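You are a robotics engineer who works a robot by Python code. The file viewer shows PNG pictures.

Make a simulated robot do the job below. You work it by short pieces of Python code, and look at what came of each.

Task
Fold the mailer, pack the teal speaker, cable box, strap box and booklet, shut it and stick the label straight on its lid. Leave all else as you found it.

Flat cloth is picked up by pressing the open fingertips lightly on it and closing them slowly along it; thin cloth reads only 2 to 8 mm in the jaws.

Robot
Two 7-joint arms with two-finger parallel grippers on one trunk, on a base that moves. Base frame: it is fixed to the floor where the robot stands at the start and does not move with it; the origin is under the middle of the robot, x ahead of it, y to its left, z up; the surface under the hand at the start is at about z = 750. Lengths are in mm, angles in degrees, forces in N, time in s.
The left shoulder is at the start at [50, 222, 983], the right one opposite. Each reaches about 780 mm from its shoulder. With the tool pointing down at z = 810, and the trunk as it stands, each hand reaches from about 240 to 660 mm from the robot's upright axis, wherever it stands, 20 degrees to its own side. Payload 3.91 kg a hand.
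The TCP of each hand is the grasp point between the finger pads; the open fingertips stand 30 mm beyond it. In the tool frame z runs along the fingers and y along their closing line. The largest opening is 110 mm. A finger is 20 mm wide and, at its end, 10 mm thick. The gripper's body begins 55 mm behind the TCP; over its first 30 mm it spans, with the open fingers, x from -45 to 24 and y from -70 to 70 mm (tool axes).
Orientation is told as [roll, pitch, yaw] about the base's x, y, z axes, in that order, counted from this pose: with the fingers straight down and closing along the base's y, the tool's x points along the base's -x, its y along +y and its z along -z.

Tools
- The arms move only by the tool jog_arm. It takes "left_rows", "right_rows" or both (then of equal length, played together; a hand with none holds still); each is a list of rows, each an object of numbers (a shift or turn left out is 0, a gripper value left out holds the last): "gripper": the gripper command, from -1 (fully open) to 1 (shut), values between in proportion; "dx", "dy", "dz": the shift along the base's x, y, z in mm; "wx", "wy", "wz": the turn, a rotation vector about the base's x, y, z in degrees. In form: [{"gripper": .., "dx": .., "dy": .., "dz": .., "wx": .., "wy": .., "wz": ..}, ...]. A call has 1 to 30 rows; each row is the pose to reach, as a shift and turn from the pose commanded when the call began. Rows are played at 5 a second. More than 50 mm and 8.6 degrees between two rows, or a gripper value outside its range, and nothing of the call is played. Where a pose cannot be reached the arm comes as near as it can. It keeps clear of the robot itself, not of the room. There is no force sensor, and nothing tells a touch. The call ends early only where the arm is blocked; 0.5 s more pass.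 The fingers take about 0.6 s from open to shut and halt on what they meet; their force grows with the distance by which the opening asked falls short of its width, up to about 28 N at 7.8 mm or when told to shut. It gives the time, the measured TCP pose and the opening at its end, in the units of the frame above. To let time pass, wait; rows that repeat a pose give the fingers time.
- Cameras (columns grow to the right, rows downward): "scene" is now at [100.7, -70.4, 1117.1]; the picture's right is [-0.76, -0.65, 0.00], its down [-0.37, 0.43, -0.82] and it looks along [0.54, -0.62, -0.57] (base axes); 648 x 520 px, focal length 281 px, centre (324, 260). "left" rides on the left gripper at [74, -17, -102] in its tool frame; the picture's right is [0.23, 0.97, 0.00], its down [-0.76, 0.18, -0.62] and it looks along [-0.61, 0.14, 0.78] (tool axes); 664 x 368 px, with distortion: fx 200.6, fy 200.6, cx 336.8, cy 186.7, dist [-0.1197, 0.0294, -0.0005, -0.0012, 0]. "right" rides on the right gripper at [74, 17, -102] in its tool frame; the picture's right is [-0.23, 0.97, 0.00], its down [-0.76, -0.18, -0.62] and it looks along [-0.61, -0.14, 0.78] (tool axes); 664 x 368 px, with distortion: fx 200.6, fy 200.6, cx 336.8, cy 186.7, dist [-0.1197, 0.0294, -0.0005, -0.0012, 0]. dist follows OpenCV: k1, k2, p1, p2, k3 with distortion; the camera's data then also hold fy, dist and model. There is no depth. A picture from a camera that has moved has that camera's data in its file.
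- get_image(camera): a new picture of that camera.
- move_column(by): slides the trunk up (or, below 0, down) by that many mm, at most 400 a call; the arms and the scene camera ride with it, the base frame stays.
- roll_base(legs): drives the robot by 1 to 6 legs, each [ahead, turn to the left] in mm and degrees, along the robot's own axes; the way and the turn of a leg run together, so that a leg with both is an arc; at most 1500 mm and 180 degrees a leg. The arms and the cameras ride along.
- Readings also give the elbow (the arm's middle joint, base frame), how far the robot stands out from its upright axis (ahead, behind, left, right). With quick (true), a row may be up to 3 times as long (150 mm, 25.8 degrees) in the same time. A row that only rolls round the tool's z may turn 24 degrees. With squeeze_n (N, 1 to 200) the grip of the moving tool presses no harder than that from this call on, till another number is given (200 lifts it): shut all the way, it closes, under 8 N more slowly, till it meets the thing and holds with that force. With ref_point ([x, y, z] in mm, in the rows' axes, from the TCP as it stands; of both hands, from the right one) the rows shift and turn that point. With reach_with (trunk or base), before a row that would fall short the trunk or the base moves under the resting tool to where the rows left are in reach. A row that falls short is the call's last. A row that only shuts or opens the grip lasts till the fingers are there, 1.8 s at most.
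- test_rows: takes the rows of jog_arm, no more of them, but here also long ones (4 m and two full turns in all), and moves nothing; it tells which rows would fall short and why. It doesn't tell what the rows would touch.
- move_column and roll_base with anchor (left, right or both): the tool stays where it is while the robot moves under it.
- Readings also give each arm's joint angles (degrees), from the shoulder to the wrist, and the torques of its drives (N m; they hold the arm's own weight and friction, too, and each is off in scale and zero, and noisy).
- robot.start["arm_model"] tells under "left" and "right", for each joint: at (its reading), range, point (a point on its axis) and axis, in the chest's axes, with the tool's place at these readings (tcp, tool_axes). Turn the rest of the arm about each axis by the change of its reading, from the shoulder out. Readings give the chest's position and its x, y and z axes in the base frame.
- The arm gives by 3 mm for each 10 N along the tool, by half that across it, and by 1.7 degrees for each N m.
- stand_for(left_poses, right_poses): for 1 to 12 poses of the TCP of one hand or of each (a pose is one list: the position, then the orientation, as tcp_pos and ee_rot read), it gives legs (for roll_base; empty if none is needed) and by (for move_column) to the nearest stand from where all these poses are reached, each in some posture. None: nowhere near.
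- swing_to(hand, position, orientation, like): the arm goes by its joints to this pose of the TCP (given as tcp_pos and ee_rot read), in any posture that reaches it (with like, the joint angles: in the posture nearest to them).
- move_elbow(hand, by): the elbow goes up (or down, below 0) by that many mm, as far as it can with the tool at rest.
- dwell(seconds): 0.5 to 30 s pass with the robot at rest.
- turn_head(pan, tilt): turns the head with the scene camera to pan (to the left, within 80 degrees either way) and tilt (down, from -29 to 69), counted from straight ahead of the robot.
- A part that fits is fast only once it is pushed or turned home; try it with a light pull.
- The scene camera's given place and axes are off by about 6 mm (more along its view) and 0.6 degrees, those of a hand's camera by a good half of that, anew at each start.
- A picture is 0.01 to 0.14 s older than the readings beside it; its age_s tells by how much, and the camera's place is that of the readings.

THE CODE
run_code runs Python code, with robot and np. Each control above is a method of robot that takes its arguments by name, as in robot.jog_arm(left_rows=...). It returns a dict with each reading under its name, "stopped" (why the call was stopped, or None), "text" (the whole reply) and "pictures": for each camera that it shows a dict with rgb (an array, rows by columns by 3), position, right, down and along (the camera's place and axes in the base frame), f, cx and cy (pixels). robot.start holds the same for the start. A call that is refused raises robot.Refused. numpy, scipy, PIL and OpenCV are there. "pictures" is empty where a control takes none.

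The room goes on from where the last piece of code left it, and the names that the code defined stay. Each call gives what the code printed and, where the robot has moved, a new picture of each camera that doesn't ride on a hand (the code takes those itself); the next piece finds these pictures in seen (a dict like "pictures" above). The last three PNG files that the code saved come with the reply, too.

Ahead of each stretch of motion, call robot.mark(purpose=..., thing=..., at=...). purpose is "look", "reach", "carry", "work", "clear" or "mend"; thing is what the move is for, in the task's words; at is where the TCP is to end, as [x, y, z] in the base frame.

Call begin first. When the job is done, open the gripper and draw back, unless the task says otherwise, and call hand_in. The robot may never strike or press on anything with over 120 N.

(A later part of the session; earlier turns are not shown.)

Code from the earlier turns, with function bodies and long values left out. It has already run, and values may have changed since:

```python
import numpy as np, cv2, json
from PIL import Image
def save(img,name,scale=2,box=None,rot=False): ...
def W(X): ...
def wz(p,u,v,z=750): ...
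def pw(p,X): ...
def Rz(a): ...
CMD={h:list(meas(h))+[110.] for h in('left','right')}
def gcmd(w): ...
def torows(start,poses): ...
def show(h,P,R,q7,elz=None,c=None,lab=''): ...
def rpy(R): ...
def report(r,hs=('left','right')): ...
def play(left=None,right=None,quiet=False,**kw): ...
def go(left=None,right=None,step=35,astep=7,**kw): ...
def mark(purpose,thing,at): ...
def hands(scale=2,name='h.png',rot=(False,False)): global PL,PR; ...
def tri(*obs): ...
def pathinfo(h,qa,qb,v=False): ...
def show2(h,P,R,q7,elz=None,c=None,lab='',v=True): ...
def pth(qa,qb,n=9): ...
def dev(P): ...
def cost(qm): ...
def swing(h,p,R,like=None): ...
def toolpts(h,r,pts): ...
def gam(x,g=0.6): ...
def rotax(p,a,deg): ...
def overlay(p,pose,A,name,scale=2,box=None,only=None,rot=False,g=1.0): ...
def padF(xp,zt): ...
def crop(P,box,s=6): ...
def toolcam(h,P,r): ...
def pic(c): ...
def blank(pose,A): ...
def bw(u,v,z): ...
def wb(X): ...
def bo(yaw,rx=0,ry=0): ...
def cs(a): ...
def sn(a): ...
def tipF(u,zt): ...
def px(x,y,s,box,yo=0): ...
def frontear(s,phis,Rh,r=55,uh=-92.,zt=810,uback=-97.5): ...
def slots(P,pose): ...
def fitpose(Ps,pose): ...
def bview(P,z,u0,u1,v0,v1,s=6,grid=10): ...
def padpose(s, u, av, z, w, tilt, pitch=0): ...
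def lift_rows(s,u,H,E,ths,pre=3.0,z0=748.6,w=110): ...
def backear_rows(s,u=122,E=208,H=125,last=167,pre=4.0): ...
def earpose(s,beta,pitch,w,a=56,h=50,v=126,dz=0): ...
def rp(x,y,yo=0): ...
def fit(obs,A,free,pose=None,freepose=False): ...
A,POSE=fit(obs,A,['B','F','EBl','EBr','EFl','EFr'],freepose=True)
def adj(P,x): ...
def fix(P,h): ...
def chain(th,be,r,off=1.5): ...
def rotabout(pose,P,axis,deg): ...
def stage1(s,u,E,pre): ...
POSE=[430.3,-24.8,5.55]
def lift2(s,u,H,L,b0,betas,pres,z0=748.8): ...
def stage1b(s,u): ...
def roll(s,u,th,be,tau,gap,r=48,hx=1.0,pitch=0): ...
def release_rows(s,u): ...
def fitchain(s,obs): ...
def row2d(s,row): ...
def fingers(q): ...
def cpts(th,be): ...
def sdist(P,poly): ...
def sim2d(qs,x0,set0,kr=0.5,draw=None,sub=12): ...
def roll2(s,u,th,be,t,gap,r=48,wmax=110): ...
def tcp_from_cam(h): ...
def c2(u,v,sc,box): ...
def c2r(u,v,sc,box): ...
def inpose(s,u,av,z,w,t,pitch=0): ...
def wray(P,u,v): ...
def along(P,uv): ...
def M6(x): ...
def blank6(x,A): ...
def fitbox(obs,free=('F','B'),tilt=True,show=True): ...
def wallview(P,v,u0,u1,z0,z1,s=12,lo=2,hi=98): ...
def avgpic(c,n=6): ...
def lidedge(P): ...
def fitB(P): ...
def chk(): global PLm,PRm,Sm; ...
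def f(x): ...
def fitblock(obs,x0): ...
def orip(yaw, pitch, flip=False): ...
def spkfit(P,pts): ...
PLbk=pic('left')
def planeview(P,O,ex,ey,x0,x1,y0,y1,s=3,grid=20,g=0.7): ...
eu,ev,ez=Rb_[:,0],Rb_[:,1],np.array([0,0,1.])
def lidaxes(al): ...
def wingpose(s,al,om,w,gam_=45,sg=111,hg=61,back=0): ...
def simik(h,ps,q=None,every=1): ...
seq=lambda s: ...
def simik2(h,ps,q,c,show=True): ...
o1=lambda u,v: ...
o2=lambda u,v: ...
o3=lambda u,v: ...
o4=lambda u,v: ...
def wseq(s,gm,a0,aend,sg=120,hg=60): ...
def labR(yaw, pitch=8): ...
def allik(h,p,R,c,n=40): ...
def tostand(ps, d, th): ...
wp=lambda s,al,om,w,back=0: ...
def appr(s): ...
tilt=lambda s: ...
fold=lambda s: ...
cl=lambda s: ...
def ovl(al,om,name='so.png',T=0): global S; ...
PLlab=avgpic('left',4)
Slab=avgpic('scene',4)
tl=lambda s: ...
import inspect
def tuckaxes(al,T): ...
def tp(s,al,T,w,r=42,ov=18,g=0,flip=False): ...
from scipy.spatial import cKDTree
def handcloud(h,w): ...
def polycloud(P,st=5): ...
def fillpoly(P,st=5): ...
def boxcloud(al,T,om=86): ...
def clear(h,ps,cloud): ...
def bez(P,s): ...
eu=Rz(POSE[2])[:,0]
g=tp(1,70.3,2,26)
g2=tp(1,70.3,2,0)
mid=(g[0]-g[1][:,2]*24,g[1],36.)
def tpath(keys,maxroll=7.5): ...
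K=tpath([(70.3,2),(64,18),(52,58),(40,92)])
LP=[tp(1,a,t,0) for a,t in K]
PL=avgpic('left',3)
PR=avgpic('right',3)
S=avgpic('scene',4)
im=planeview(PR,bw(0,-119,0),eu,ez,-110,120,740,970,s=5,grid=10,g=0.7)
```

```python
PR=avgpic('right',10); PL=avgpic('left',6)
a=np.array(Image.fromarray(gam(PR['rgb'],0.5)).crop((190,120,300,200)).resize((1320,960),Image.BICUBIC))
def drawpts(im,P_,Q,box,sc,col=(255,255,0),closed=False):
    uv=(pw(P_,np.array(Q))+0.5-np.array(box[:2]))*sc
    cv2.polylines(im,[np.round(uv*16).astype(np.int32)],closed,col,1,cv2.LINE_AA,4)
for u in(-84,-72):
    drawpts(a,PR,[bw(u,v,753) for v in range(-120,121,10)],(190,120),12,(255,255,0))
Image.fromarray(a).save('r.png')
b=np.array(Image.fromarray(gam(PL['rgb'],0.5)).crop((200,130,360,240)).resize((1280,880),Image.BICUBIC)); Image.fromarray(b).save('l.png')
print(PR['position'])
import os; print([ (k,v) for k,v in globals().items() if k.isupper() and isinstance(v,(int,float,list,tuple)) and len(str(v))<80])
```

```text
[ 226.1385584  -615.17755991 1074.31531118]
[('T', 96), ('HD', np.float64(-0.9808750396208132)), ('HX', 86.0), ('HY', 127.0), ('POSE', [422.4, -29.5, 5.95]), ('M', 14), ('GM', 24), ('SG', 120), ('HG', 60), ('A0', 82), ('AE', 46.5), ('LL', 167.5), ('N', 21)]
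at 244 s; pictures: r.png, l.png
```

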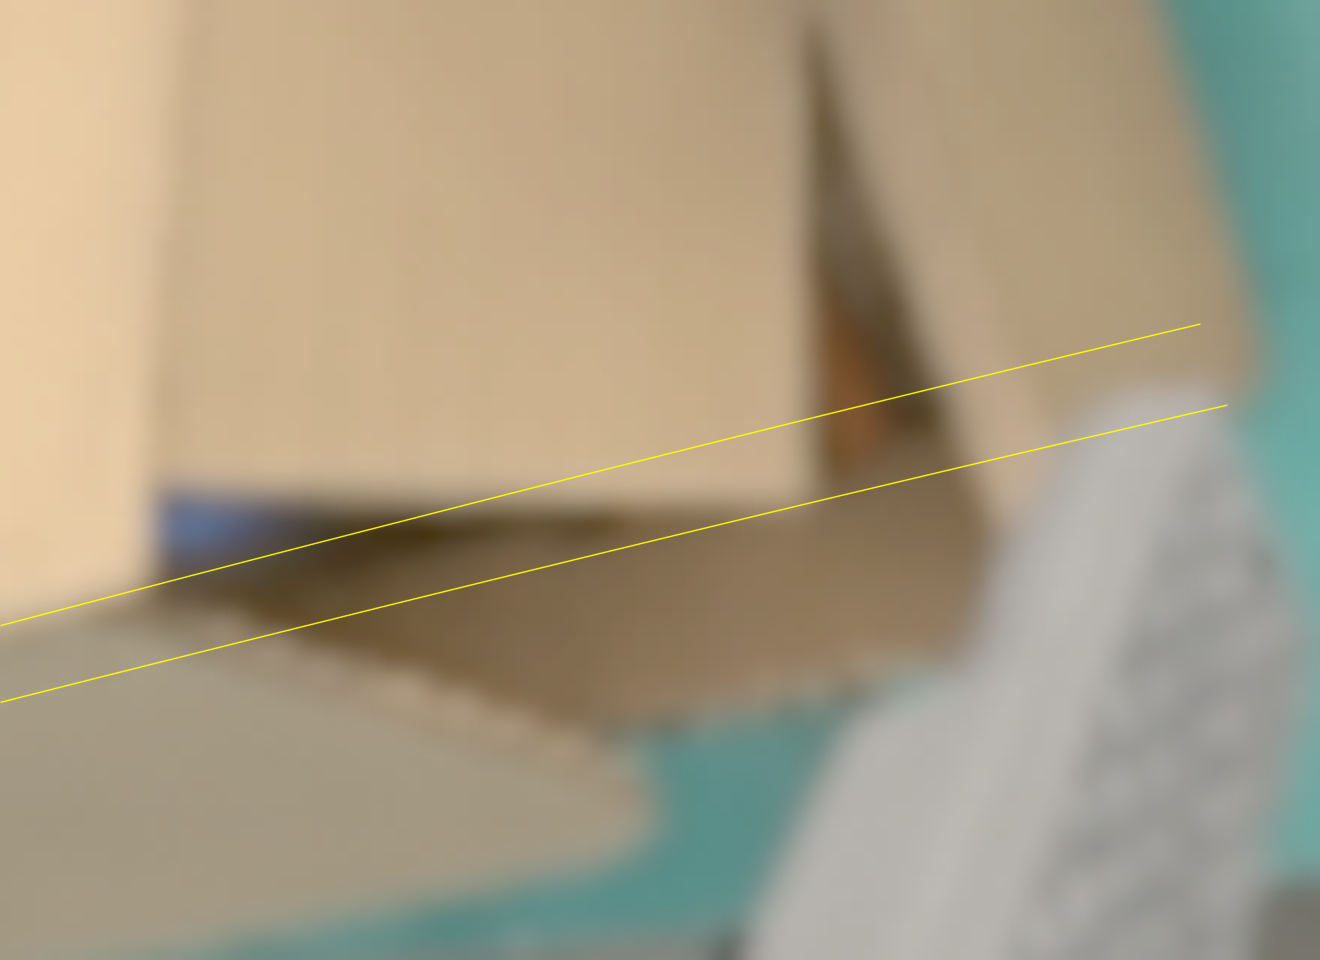

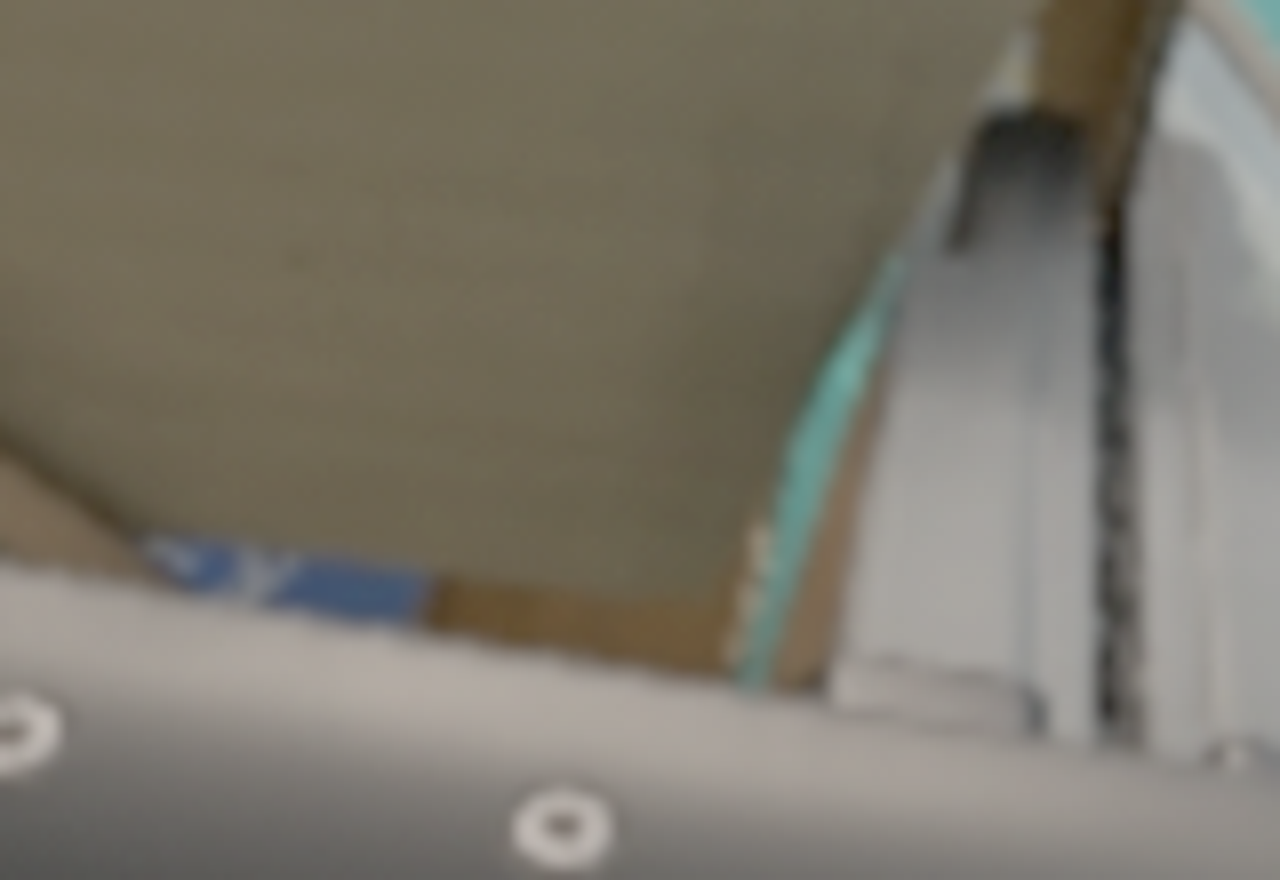

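```python
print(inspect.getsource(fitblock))
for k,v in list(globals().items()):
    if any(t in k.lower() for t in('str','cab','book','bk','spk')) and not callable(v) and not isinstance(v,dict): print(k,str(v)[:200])
save(gam(PLbk['rgb'],0.7),'a.png',2); save(gam(PLlab['rgb'],0.7),'b.png',2)
S=avgpic('scene',12)
save(gam(S['rgb'],0.5),'s.png',14,box=(345,225,435,270))
```

```text
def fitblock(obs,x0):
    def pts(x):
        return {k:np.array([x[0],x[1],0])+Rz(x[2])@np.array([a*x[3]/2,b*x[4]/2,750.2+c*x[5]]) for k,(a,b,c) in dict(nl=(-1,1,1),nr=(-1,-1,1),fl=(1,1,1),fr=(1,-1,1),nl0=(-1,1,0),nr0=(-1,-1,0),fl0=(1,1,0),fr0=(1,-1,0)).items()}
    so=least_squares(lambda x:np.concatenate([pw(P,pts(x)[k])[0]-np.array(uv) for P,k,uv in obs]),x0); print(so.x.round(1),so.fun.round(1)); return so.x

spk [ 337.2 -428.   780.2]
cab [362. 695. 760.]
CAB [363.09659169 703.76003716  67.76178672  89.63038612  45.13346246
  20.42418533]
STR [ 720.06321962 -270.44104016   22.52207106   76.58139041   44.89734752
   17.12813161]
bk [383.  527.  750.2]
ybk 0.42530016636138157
at 244 s; pictures: a.png, b.png, s.png
```

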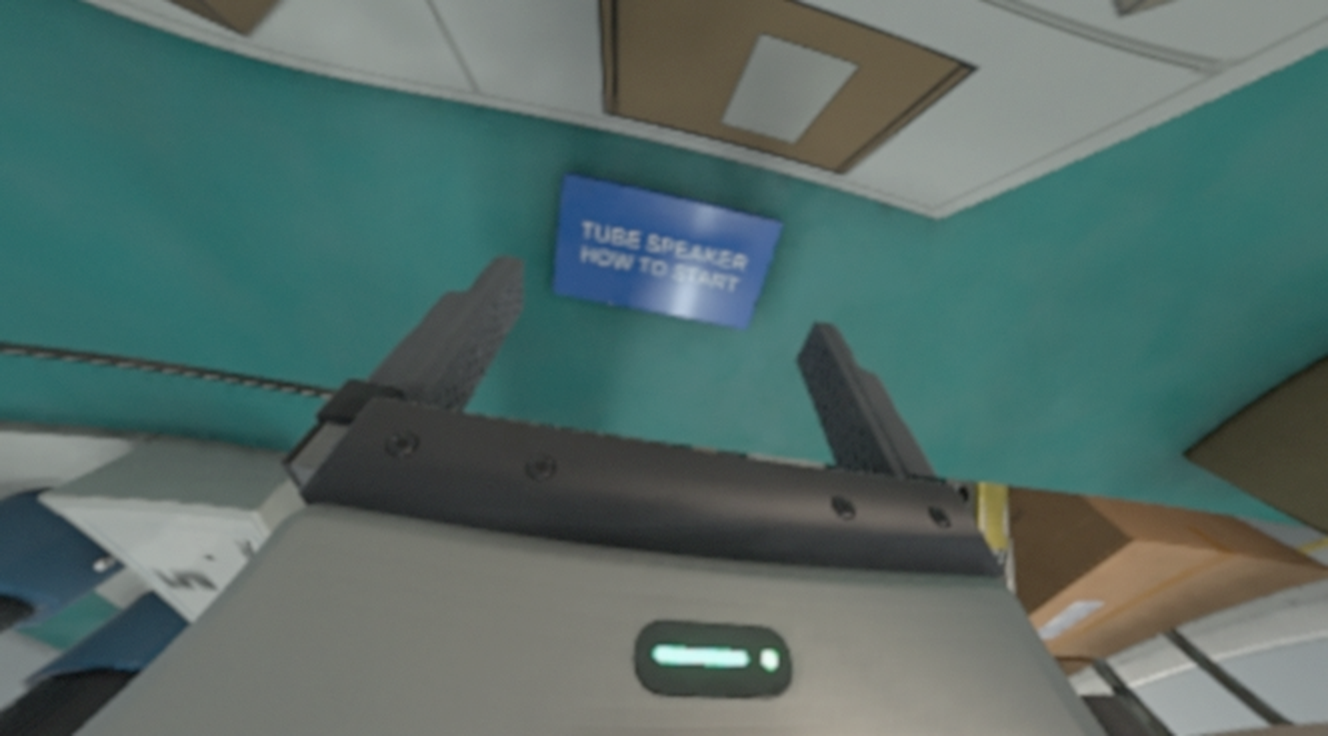

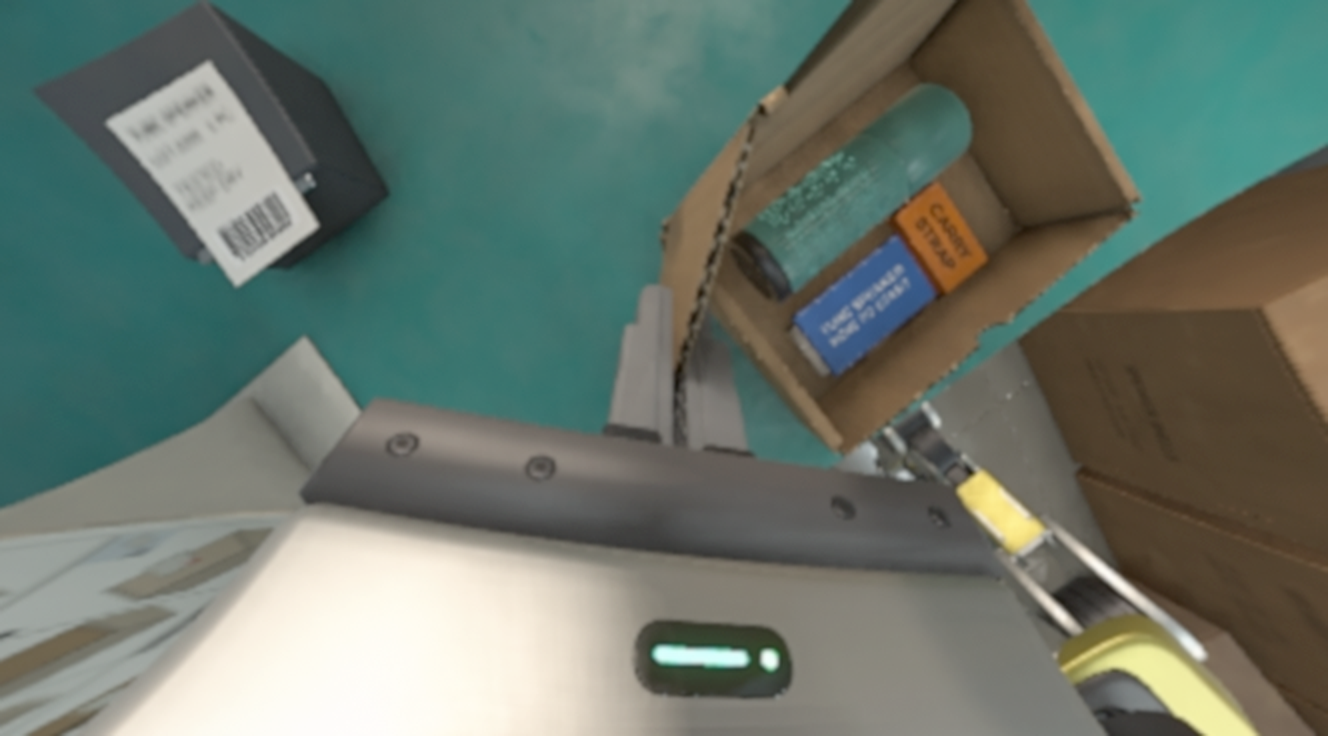

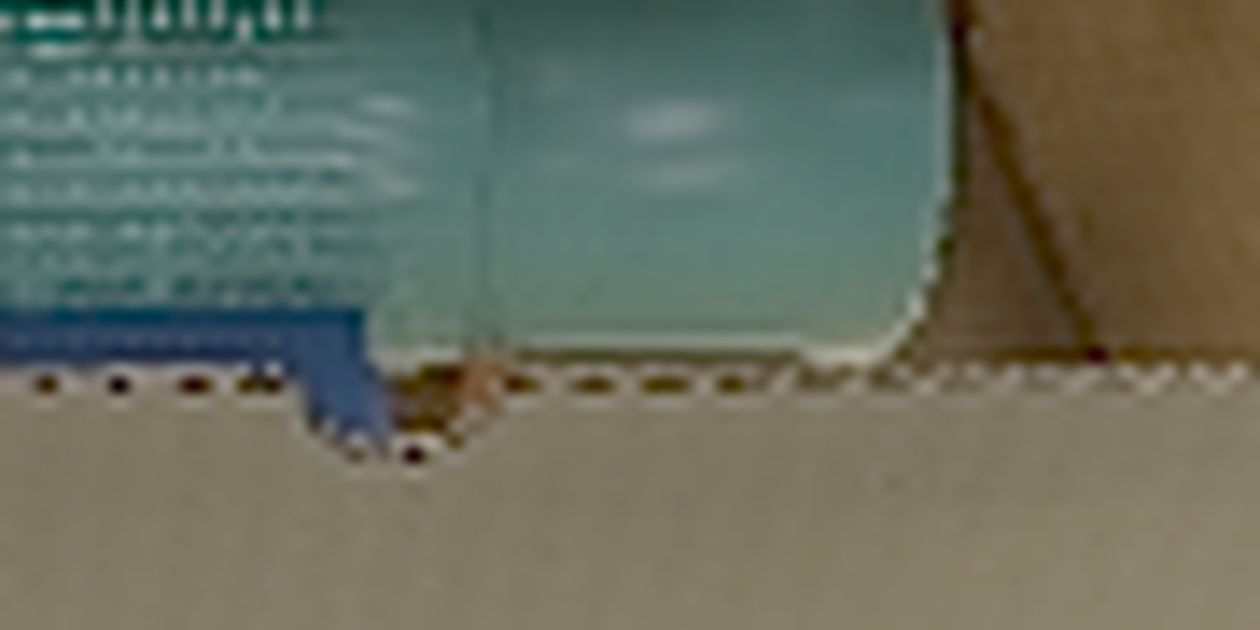

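```python
bx=(345,225)
print('strap rear',wb(wz(S,*c2(620,349,14,bx),770)).round(1))
print('wall top inner',wb(wz(S,*c2(1000,366,14,bx),836)).round(1),wb(wz(S,*c2(150,368,14,bx),836)).round(1))
print('booklet rear',wb(wz(S,*c2(200,311,14,bx),778)).round(1))
bx=(275,145)
print('F bottom',wb(wz(S,*c2(105,1003,7,bx),750.2)).round(1),wb(wz(S,*c2(1187,995,7,bx),750.2)).round(1))
print('F top',wb(wz(S,*c2(75,757,7,bx),835.6)).round(1),wb(wz(S,*c2(1300,745,7,bx),835.6)).round(1))
print('lid corners',wb(wz(S,*c2(100,103,7,bx),948)).round(1),wb(wz(S,*c2(1338,98,7,bx),948)).round(1))
bx=(190,120)
print('R: strap front',wb(wz(PR,*c2(860,450,12,bx),770)).round(1),'wall foot',wb(wz(PR,*c2(620,520,12,bx),753)).round(1),wb(wz(PR,*c2(930,425,12,bx),753)).round(1),'wall top',wb(wz(PR,*c2(700,722,12,bx),836)).round(1),wb(wz(PR,*c2(920,662,12,bx),836)).round(1))
print('R: booklet front',wb(wz(PR,*c2(200,565,12,bx),778)).round(1))
```

```text
strap rear [ -7.8 -49.  770. ]
wall top inner [-89.9 -62.8 836. ] [-89.   25.7 836. ]
booklet rear [ -9.    6.8 778. ]
F bottom [-81.7 128.5 750.2] [ -82.9 -131.3  750.2]
F top [-91.3 127.1 835.6] [ -91.  -127.5  835.6]
lid corners [-30.8 117.4 948. ] [ -31.  -120.6  948. ]
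R: strap front [-74.4 -73.8 770. ] wall foot [-79.9 -24.4 753. ] [-77.1 -76.7 753. ] wall top [-85.6 -76.4 836. ] [ -84.3 -104.9  836. ]
R: booklet front [-65.8  25.4 778. ]
at 244 s; pictures: none, as the robot has not moved
```

```python
print(wb(W(PLlab['position'])).round(1))
im1=planeview(PLlab,bw(0,0,770),-Rz(POSE[2])[:,1],eu,-130,130,-110,30,s=5,grid=10,g=0.6)
im2=planeview(PLlab,bw(0,0,753),-Rz(POSE[2])[:,1],eu,-130,130,-110,30,s=5,grid=10,g=0.6)
Image.fromarray(np.vstack([im1,im2])).save('a.png')
print('Slab',wb(W(Slab['position'])).round(1))
```

```text
[  52.4  150.3 1077.6]
Slab [-400.    77.1 1098.6]
at 244 s; pictures: a.png
```

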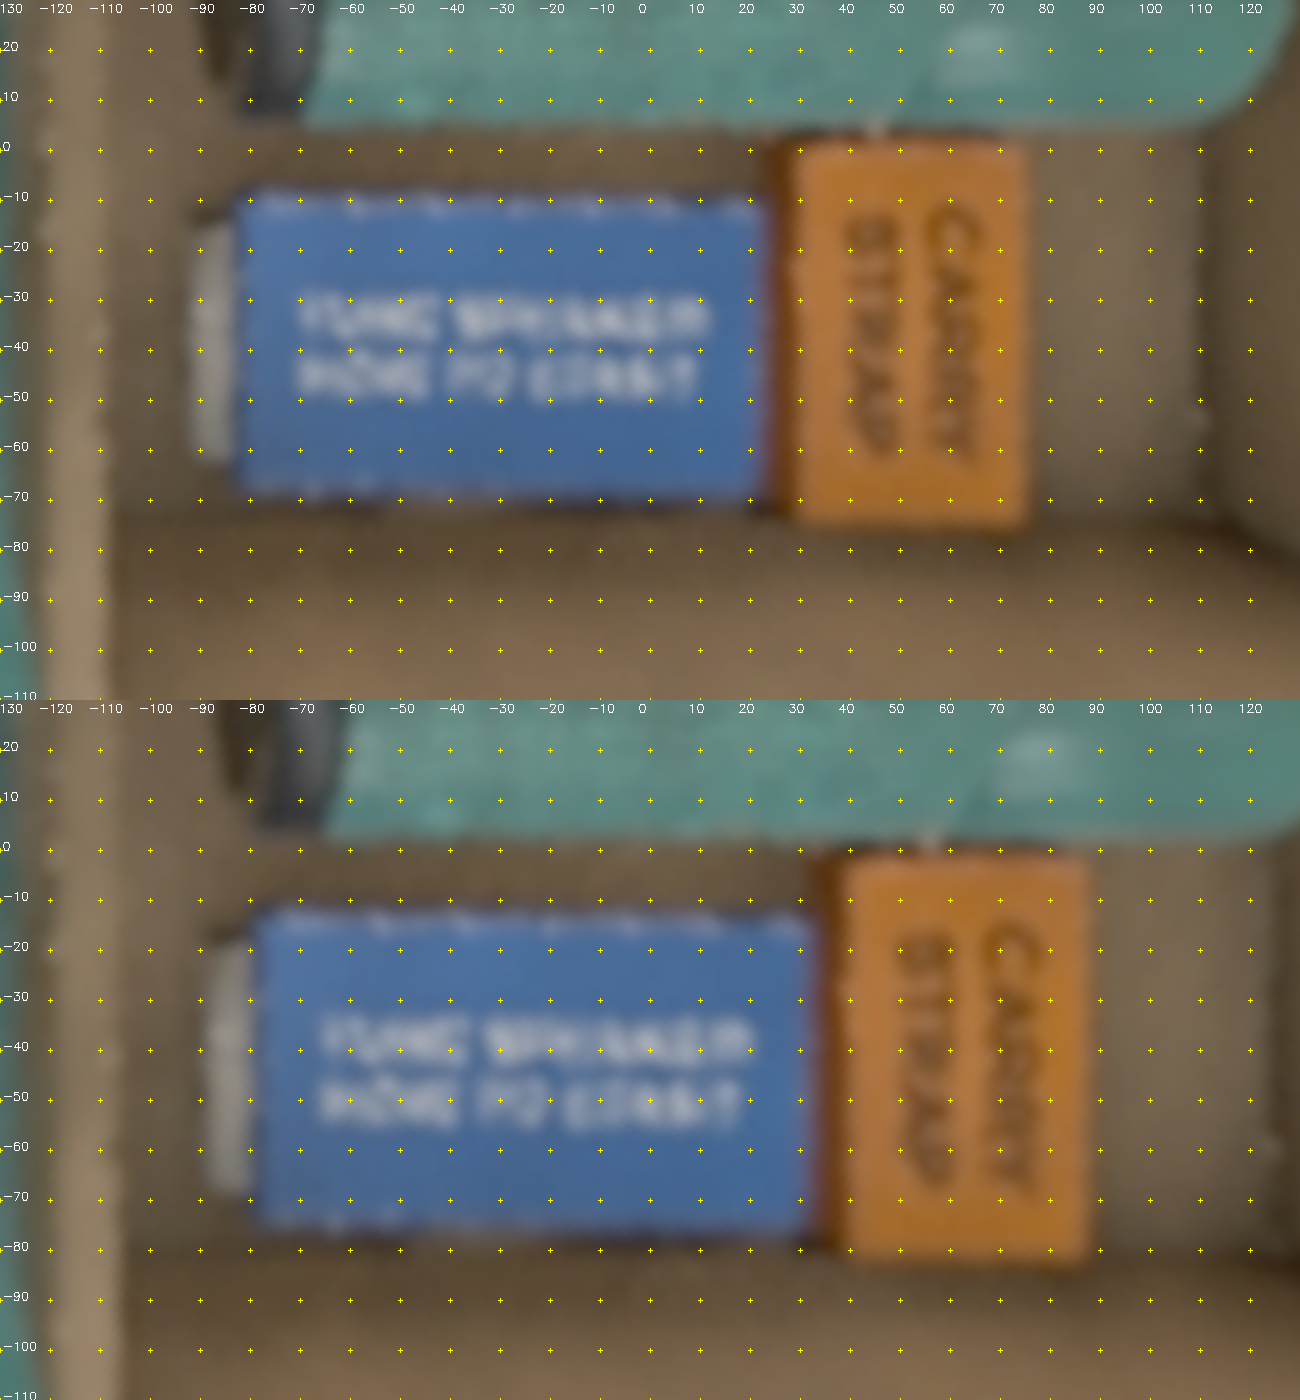

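```python
def crop(P_,box,sc,g=0.5): return np.array(Image.fromarray(gam(P_['rgb'],g)).crop(box).resize(((box[2]-box[0])*sc,(box[3]-box[1])*sc),Image.BICUBIC))
bx=(345,235,435,265)
Image.fromarray(np.vstack([crop(Slab,bx,14),crop(S,bx,14)])).save('s.png')
for P_ in(Slab,S):
    im=P_['rgb'].astype(float)
    print('---',P_['position'].round(1),np.round(P_['along'],4))
    for name,c0,c1,r0,r1 in(('strap',383,400,243,256),('side',422,440,245,256),('book',325,360,243,256),('foot',330,420,284,293),('table',380,400,322,336)):
        print(name,r0,[tuple(int(x) for x in im[r,c0:c1].mean(0)) for r in range(r0,r1)])
```

```text
--- [ 210.6 -116.  1098.6] [ 0.464  -0.5801 -0.6695]
strap 243 [(37, 52, 39), (45, 53, 38), (81, 79, 63), (53, 42, 25), (61, 39, 20), (90, 53, 25), (109, 59, 21), (110, 56, 15), (103, 58, 22), (97, 70, 45), (71, 58, 39), (62, 54, 37), (62, 54, 37)]
side 245 [(54, 41, 25), (53, 40, 24), (55, 41, 25), (55, 41, 25), (55, 41, 25), (50, 36, 19), (78, 64, 47), (70, 58, 42), (70, 60, 43), (67, 59, 41), (67, 59, 41)]
book 243 [(36, 60, 51), (36, 56, 47), (45, 58, 54), (81, 91, 103), (30, 46, 79), (29, 53, 97), (28, 54, 100), (30, 53, 97), (31, 45, 76), (99, 97, 106), (63, 54, 45), (62, 53, 37), (62, 54, 37)]
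foot 284 [(53, 46, 32), (50, 44, 30), (52, 46, 33), (41, 39, 28), (33, 38, 30), (25, 40, 34), (24, 45, 40), (25, 48, 44), (23, 48, 44)]
table 322 [(45, 88, 81), (49, 87, 80), (39, 65, 59), (93, 104, 98), (100, 102, 96), (81, 82, 76), (84, 85, 79), (84, 85, 79), (83, 84, 79), (82, 83, 78), (81, 82, 77), (81, 82, 77), (84, 85, 80), (73, 75, 70)]
--- [ 210.1 -115.6 1099.1] [ 0.4644 -0.5804 -0.669 ]
strap 243 [(36, 61, 52), (38, 61, 51), (38, 60, 49), (39, 60, 48), (40, 59, 46), (39, 55, 41), (62, 70, 56), (23, 22, 8), (61, 53, 39), (41, 33, 18), (70, 62, 46), (63, 56, 39), (63, 55, 38)]
side 245 [(42, 27, 10), (41, 26, 10), (41, 26, 10), (41, 26, 10), (40, 26, 10), (33, 19, 5), (67, 55, 39), (70, 60, 43), (68, 60, 42), (67, 59, 41), (68, 60, 41)]
book 243 [(25, 50, 47), (31, 55, 52), (16, 39, 36), (22, 41, 42), (6, 18, 24), (3, 10, 20), (7, 13, 23), (3, 5, 11), (49, 45, 43), (55, 47, 37), (66, 58, 43), (63, 55, 39), (62, 55, 38)]
foot 284 [(54, 47, 33), (50, 44, 31), (51, 45, 33), (38, 37, 28), (29, 38, 31), (24, 42, 37), (23, 46, 41), (25, 49, 44), (23, 49, 44)]
table 322 [(39, 80, 73), (45, 82, 76), (38, 64, 58), (84, 95, 90), (101, 103, 98), (82, 83, 77), (84, 85, 79), (84, 85, 80), (83, 84, 79), (82, 83, 78), (82, 83, 78), (81, 83, 78), (84, 85, 80), (75, 77, 72)]
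at 244 s; pictures: s.png
```

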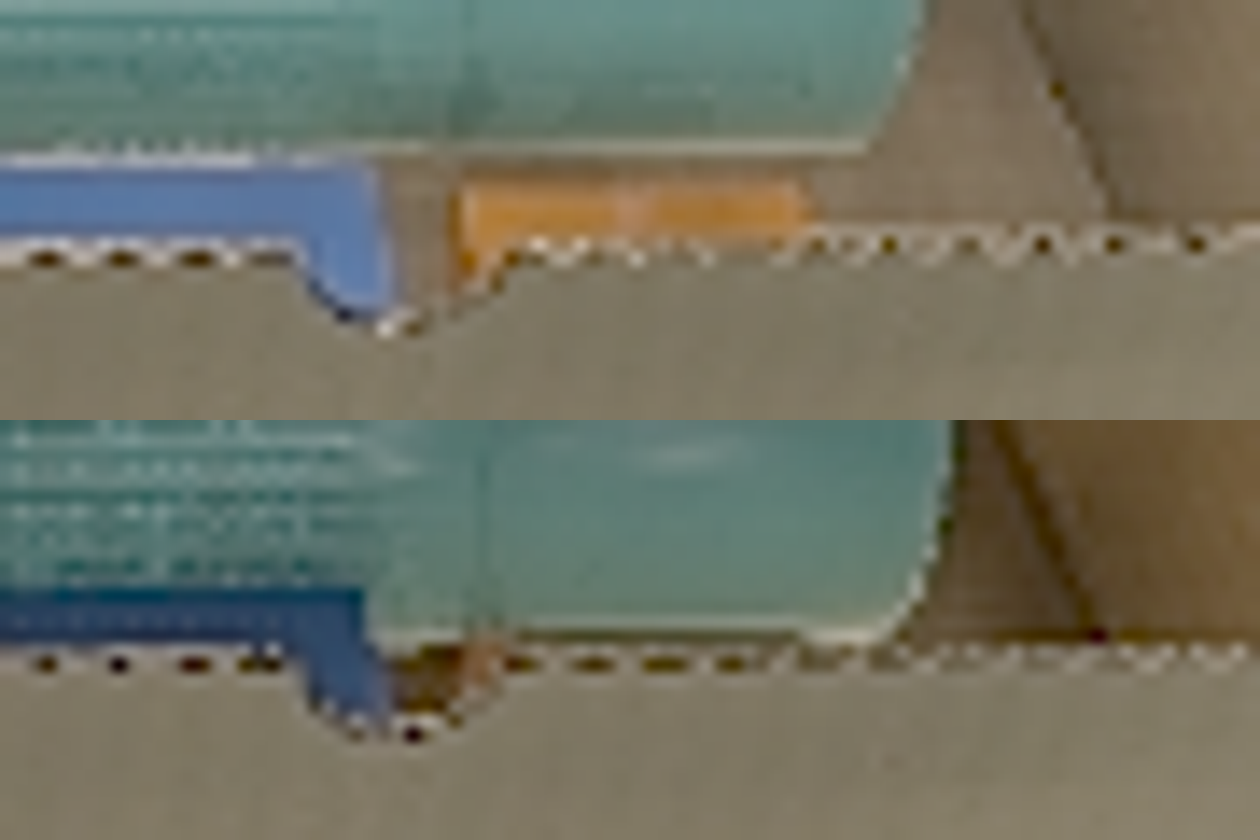

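```python
K=tpath([(40,92),(52,58),(60,25),(63,8)],8)
LP=[tp(1,a,t,0) for a,t in K]; n=len(LP); print(n)
pw0,Rw0,_=CMD['right']
RP=[]; NR=n+2
for i in range(1,NR+1):
    s=i/NR
    pit=12+22*np.sin(np.pi*min(1,s*1.0))**0.8*1.0+6*s
    RP.append((bez([pw0,bw(-170,-215,925),bw(-175,-52,915),bw(-78,-52,878)],s),bo(180,0,-pit),60.))
KK=K+[K[-1]]*2
print([clear('right',[RP[i]],boxcloud(*KK[i]))[0] for i in range(NR)])
BC=boxcloud(63,8)
dn=[(bw(-74,-52,850),bo(180,0,-14),57.),(bw(-71,-52,815),bo(180,0,-10),57.),(bw(-69,-52,788),bo(180,0,-8),57.),(bw(-55,-52,788),bo(180,0,-8),45.)]
print(clear('right',dn,BC))
simik('right',RP+dn,every=3)
print(robot.test_rows(right_rows=torows(CMD['right'],RP+dn))['text'])
print(robot.test_rows(left_rows=torows(CMD['left'],LP))['text'])
```

```text
15
[62, 58, 51, 47, 47, 54, 64, 72, 69, 65, 60, 53, 45, 36, 26, 18, 8]
[12, 1, 1, 2]
r [ 371. -249.  958.] [100.  51. -73.  99. -92. 100.  41.] 0.0 el [ 132. -448. 1021.] wr [ 312. -256. 1139.]
r [ 325. -233.  941.] [ 97.  61. -71. 121. -98.  92.  53.] 0.0 el [  96. -477. 1007.] wr [ 232. -243. 1106.]
r [ 298. -198.  927.] [  96.   60.  -72.  133. -105.   91.   65.] 0.0 el [ 101. -474. 1003.] wr [ 187. -210. 1081.]
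r [ 289. -156.  914.] [  95.   51.  -75.  135. -110.   93.   75.] 0.0 el [ 135. -447. 1004.] wr [ 176. -168. 1066.]
r [ 301. -117.  900.] [  95.   41.  -77.  128. -110.   95.   78.] 0.0 el [ 170. -410. 1004.] wr [ 200. -128. 1060.]
r [334. -93. 884.] [  93.   34.  -78.  113. -105.   94.   71.] 0.0 el [ 194. -375.  999.] wr [ 260. -100. 1059.]
r [357. -89. 815.] [  87.   29.  -82.   99. -101.   92.   63.] 0.0 el [ 205. -353.  968.] wr [ 324.  -92. 1002.]
r [373. -87. 788.] [  84.   27.  -83.   93. -102.   90.   59.] 0.0 el [ 209. -343.  956.] wr [347. -90. 976.]
every row is in reach
every row is in reach
at 244 s; pictures: scene
```

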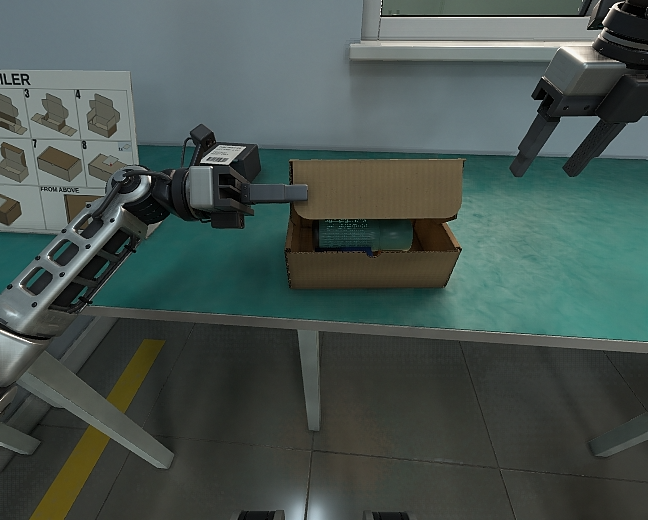

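```python
_hc=handcloud
def handcloud(h,w):
    P=_hc(h,w); m=P[:,2]>=-55.01; f=m&(np.abs(np.abs(P[:,1])-w/2-7.5)<7.6)&(P[:,2]>-54.9); P[f,0]=np.maximum(P[f,0],-10); return P
def near(h,ps,cloud):
    tr=cKDTree(cloud)
    for p,R,w in ps:
        H=handcloud(h,w); d,i=tr.query(p+H@R.T); s=''
        for nm,m in(('fing',H[:,2]>-54),('body',(H[:,2]<=-54)&(H[:,0]<55)),('cam',H[:,0]>=55)):
            k=np.where(m)[0][np.argmin(d[m])]; s+=f' {nm} {d[k]:.0f} {H[k].round(0)} {wb(cloud[i[k]]).round(0)}'
        print(wb(p).round(0),s)
for al,T in((63,8),(66,4)):
    BC=boxcloud(al,T); print(al,T); near('right',RP[-3:]+dn,BC)
```

```text
63 8
[-108.  -58.  890.]  fing 26 [-10.  40.  29.] [-93. -98. 836.] body 82 [ 24.  57. -55.] [ -34. -121.  922.] cam 46 [  96.   -5. -107.] [ -27.  -53. 1044.]
[-94. -54. 884.]  fing 18 [-10. -40.  29.] [-93. -14. 836.] body 64 [ 24.  70. -55.] [ -34. -121.  922.] cam 29 [  96.   39. -127.] [ -27.  -92. 1044.]
[-78. -52. 878.]  fing 18 [-10.  40.  29.] [-93. -92. 836.] body 41 [ 24.  70. -55.] [ -34. -121.  922.] cam 8 [  96.   -5. -127.] [ -18.  -47. 1031.]
[-74. -52. 850.]  fing 12 [-10.  28.  11.] [-93. -80. 836.] body 32 [ 24.  70. -55.] [ -34. -121.  922.] cam 15 [  96.   -5. -127.] [-1.000e+00 -4.700e+01  1.007e+03]
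[-71. -52. 815.]  fing 8 [-10.  28. -25.] [-93. -80. 836.] body 31 [  24.   70. -100.] [ -34. -121.  922.] cam 25 [  96.   -5. -127.] [ 24. -47. 966.]
[-69. -52. 788.]  fing 7 [-10.  44. -49.] [-93. -95. 836.] body 4 [-17.  70. -55.] [ -93. -122.  836.] cam 27 [  96.   39. -127.] [  10. -118.  927.]
[-55. -52. 788.]  fing 21 [-10. -22. -49.] [-92. -30. 831.] body 2 [-31.  70. -55.] [ -93. -122.  836.] cam 20 [  96.   -5. -127.] [ 40. -47. 935.]
66 4
[-108.  -58.  890.]  fing 26 [-10.  40.  29.] [-93. -98. 836.] body 85 [ 24.  57. -55.] [ -30. -121.  928.] cam 64 [ 96.  39. -92.] [  -9.  -97. 1048.]
[-94. -54. 884.]  fing 18 [-10. -40.  29.] [-93. -14. 836.] body 66 [ 24.  70. -55.] [ -30. -121.  928.] cam 47 [  96.   39. -127.] [ -12.  -92. 1053.]
[-78. -52. 878.]  fing 18 [-10.  40.  29.] [-93. -92. 836.] body 44 [ 24.  70. -55.] [ -30. -121.  928.] cam 24 [  96.   -5. -127.] [  -4.  -47. 1039.]
[-74. -52. 850.]  fing 12 [-10.  28.  11.] [-93. -80. 836.] body 38 [ 24.  70. -70.] [ -30. -121.  928.] cam 27 [  96.   -5. -127.] [  12.  -47. 1008.]
[-71. -52. 815.]  fing 8 [-10.  28. -25.] [-93. -80. 836.] body 31 [-17.  70. -55.] [ -93. -122.  836.] cam 27 [  96.   39. -127.] [   4. -118.  958.]
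[-69. -52. 788.]  fing 7 [-10.  44. -49.] [-93. -95. 836.] body 4 [-17.  70. -55.] [ -93. -122.  836.] cam 27 [  96.   39. -127.] [  10. -118.  930.]
[-55. -52. 788.]  fing 21 [-10. -22. -49.] [-92. -30. 831.] body 2 [-31.  70. -55.] [ -93. -122.  836.] cam 26 [  96.   -5. -127.] [ 46. -47. 938.]
at 244 s; pictures: none, as the robot has not moved
```

```python
K=tpath([(40,92),(52,58),(61,25),(65,4)],8)
LP=[tp(1,a,t,0) for a,t in K]; n=len(LP)
RP=[]; NR=n+1
for i in range(1,NR+1):
    s=i/NR
    pit=12+14*np.sin(np.pi*s)**0.8+8*s
    RP.append((bez([pw0,bw(-160,-215,925),bw(-165,-52,905),bw(-82,-52,876)],s),bo(180,0,-pit),60.))
RP+=[(bw(-73,-52,858),bo(180,0,-15),59.),(bw(-70,-52,835),bo(180,0,-10),58.)]
KK=K+[K[-1]]*3
print([clear('right',[RP[i]],boxcloud(*KK[i]))[0] for i in range(len(RP))])
t1=robot.test_rows(right_rows=torows(CMD['right'],RP))['text']; t2=robot.test_rows(left_rows=torows(CMD['left'],LP))['text']; print(t1,t2)
mark('mend','strap box',bw(-68,-52,790))
r=play(left=LP,right=RP)
PR=avgpic('right',5)
save(gam(PR['rgb'],0.6),'r.png',2)
print(wb(W(PR['position'])).round(1))
im1=planeview(PR,bw(0,0,768),-Rz(POSE[2])[:,1],eu,-60,130,-110,40,s=6,grid=10,g=0.55); Image.fromarray(im1).save('a.png')
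```

```text
[61, 57, 50, 47, 42, 49, 59, 66, 62, 51, 45, 44, 39, 31, 23, 15, 15, 15, 13]
every row is in reach every row is in reach
left at [ 412.6   93.6 1027.1] err [ 0.3 -0.8  1.8] rot err [-0.1 -0.  -0.2] w 1.7 q [75, 35, -54, 78, -34, 57, 88] el [151. 401. 924.]
right at [355.7 -87.7 835.2] err [-2.4  0.8  0.2] rot err [ 0.1  0.2 -0.3] w 57.7 q [90, 36, -82, 104, -97, 94, 66] el [ 219. -357.  982.]
t 248.1 chest [-113.5   -3.9  979.2] stopped None
[-17.9 -68.  940.7]
at 248 s; pictures: scene, r.png, a.png
```

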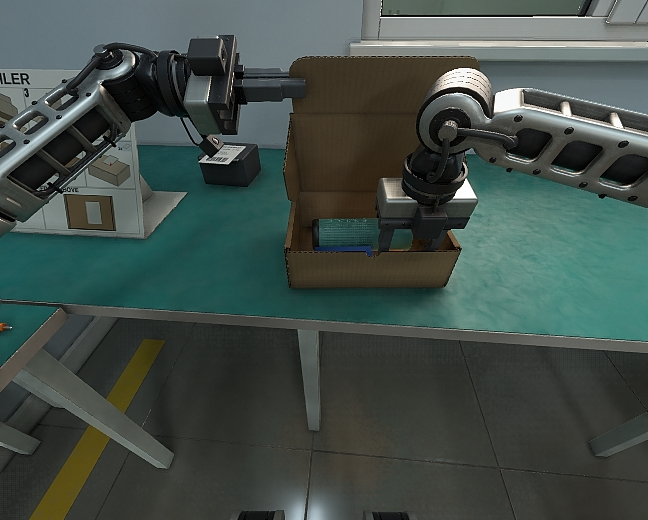

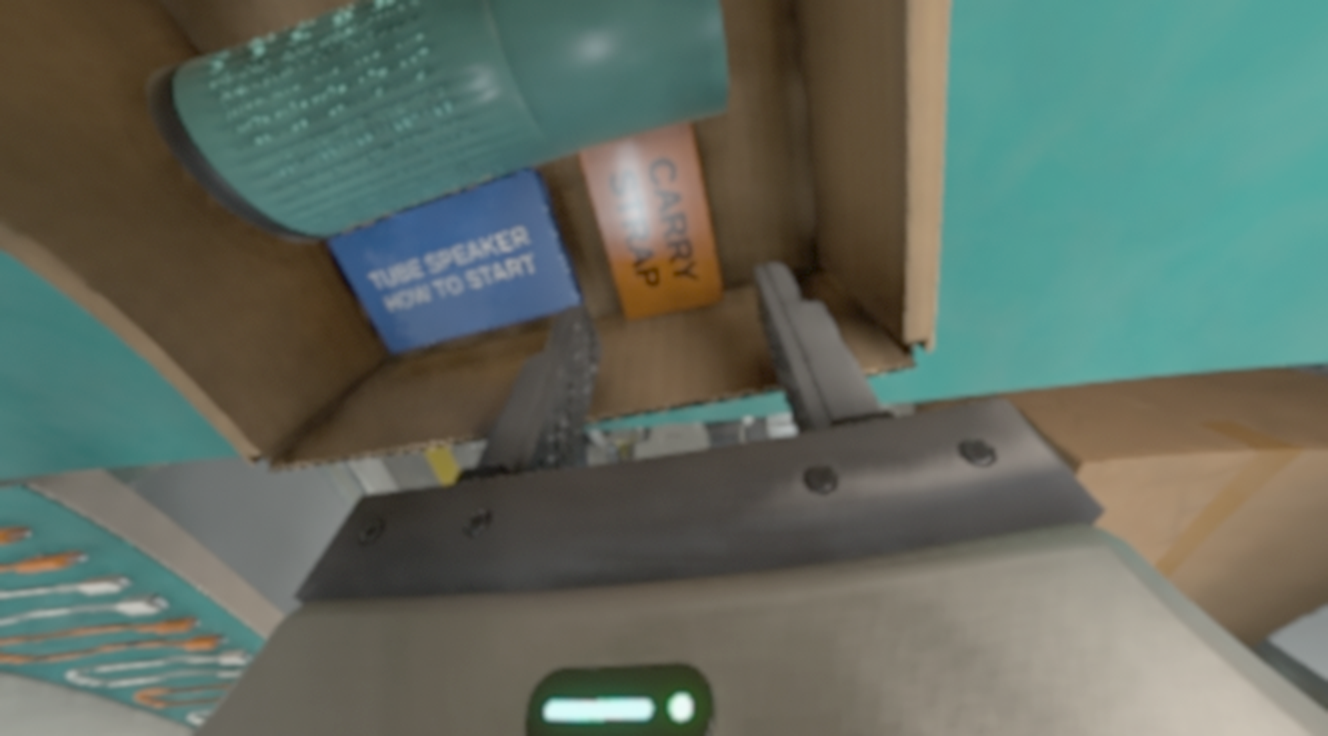

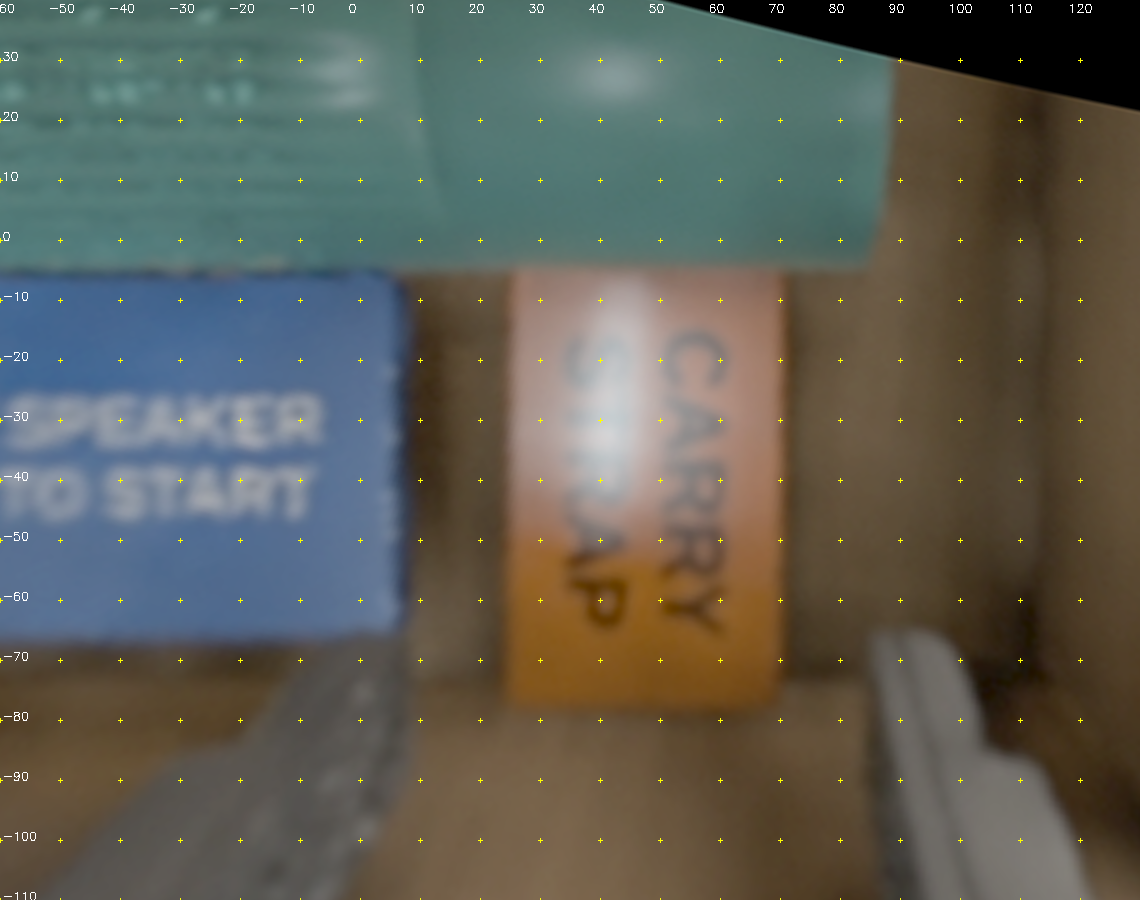

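```python
R5=bo(180,0,-5)
mark('mend','strap box',bw(-48,-48.8,790))
r=go(right=[(bw(-67,-49,808),bo(180,0,-7),54.),(bw(-65,-48.8,790),R5,53.),(bw(-65,-48.8,790),R5,53.),(bw(-65,-48.8,790),R5,38.),(bw(-65,-48.8,790),R5,38.),(bw(-47,-48.8,790.5),R5,38.,5)],step=18)
PR=avgpic('right',3)
save(gam(PR['rgb'],0.6),'r.png',2)
im1=planeview(PR,bw(0,0,768),-Rz(POSE[2])[:,1],eu,-60,130,-110,40,s=6,grid=10,g=0.55); Image.fromarray(im1).save('a.png')
```

```text
left at [ 412.6   93.6 1027.1] err [ 0.3 -0.8  1.8] rot err [-0.1 -0.  -0.2] w 1.7 q [75, 35, -54, 78, -34, 57, 88] el [151. 401. 924.]
right at [380.1 -82.6 789.4] err [-0.6  0.3 -1.1] rot err [-0.1  0.2 -0.4] w 43.2 q [86, 32, -84, 94, -98, 92, 60] el [ 227. -340.  959.]
t 251.7 chest [-113.5   -3.9  979.2] stopped None
at 252 s; pictures: scene, r.png, a.png
```

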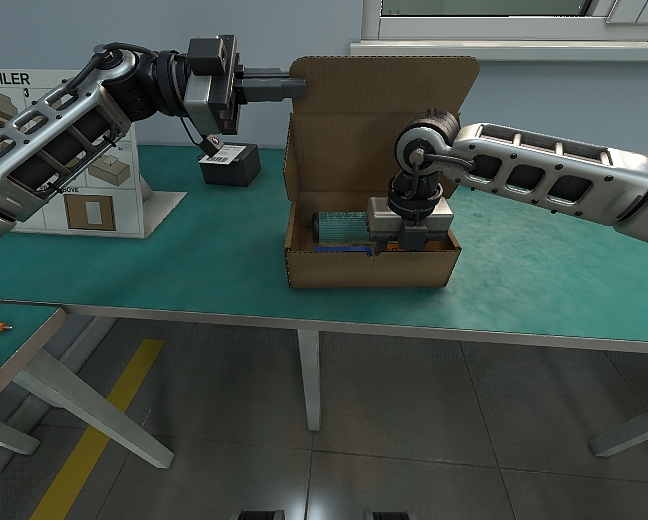

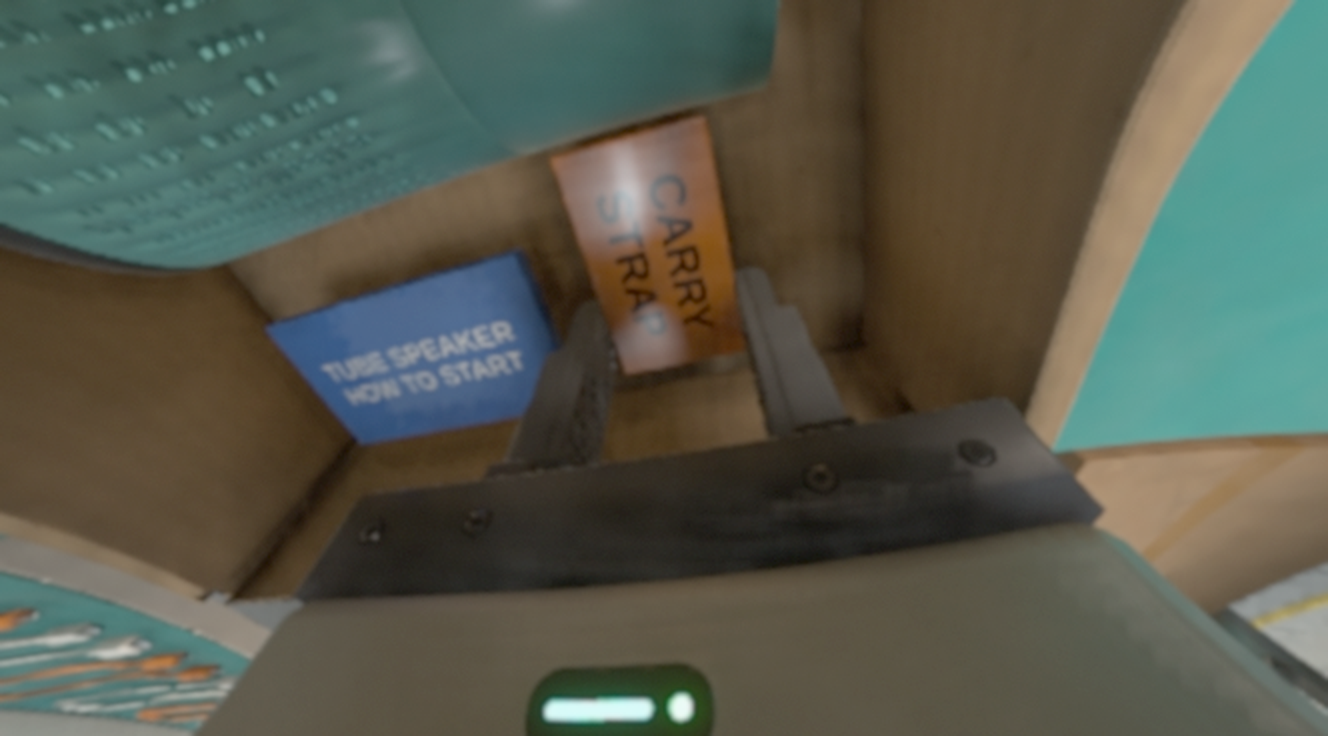

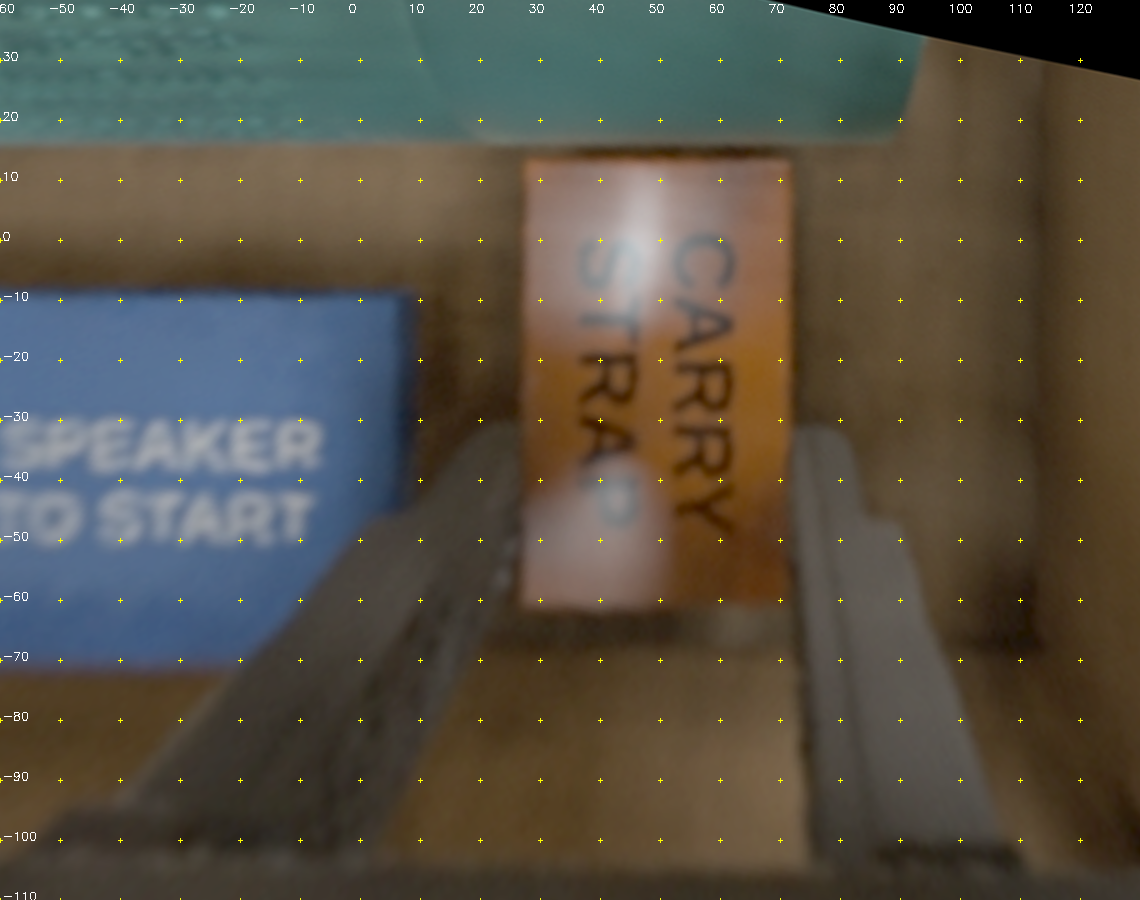

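```python
RP=[(bw(-47,-48.8,790.5),R5,52.),(bw(-47,-48.8,790.5),R5,53.),(bw(-55,-49,812),bo(180,0,-8),54.),(bw(-66,-50,840),bo(180,0,-13),55.),(bw(-78,-52,868),bo(180,0,-19),56.)]
pwait=bw(-58,-205,965); NR=14
for i in range(1,NR+1):
    s=i/NR; pit=19+9*np.sin(np.pi*s)**0.8-7*s
    RP.append((bez([bw(-78,-52,868),bw(-135,-55,915),bw(-165,-225,935),pwait],s),bo(180,0,-pit),56+14*s))
K=tpath([(65,4),(61,25),(52,58),(41,89),(31,98)],7.5)
D=9; KK=[(65,4)]*D+K
LP=[tp(1,a,t,0) for a,t in KK]
print(len(LP),len(RP))
print([clear('right',[RP[min(i,len(RP)-1)]],boxcloud(*KK[i]))[0] for i in range(len(KK))])
t1=robot.test_rows(right_rows=torows(CMD['right'],RP))['text']; t2=robot.test_rows(left_rows=torows(CMD['left'],LP))['text']; print(t1,t2)
```

```text
28 19
[7, 7, 14, 17, 15, 12, 21, 32, 42, 51, 49, 52, 61, 66, 54, 44, 45, 45, 43, 46, 46, 46, 46, 45, 44, 43, 45, 47]
every row is in reach every row is in reach
at 252 s; pictures: scene
```

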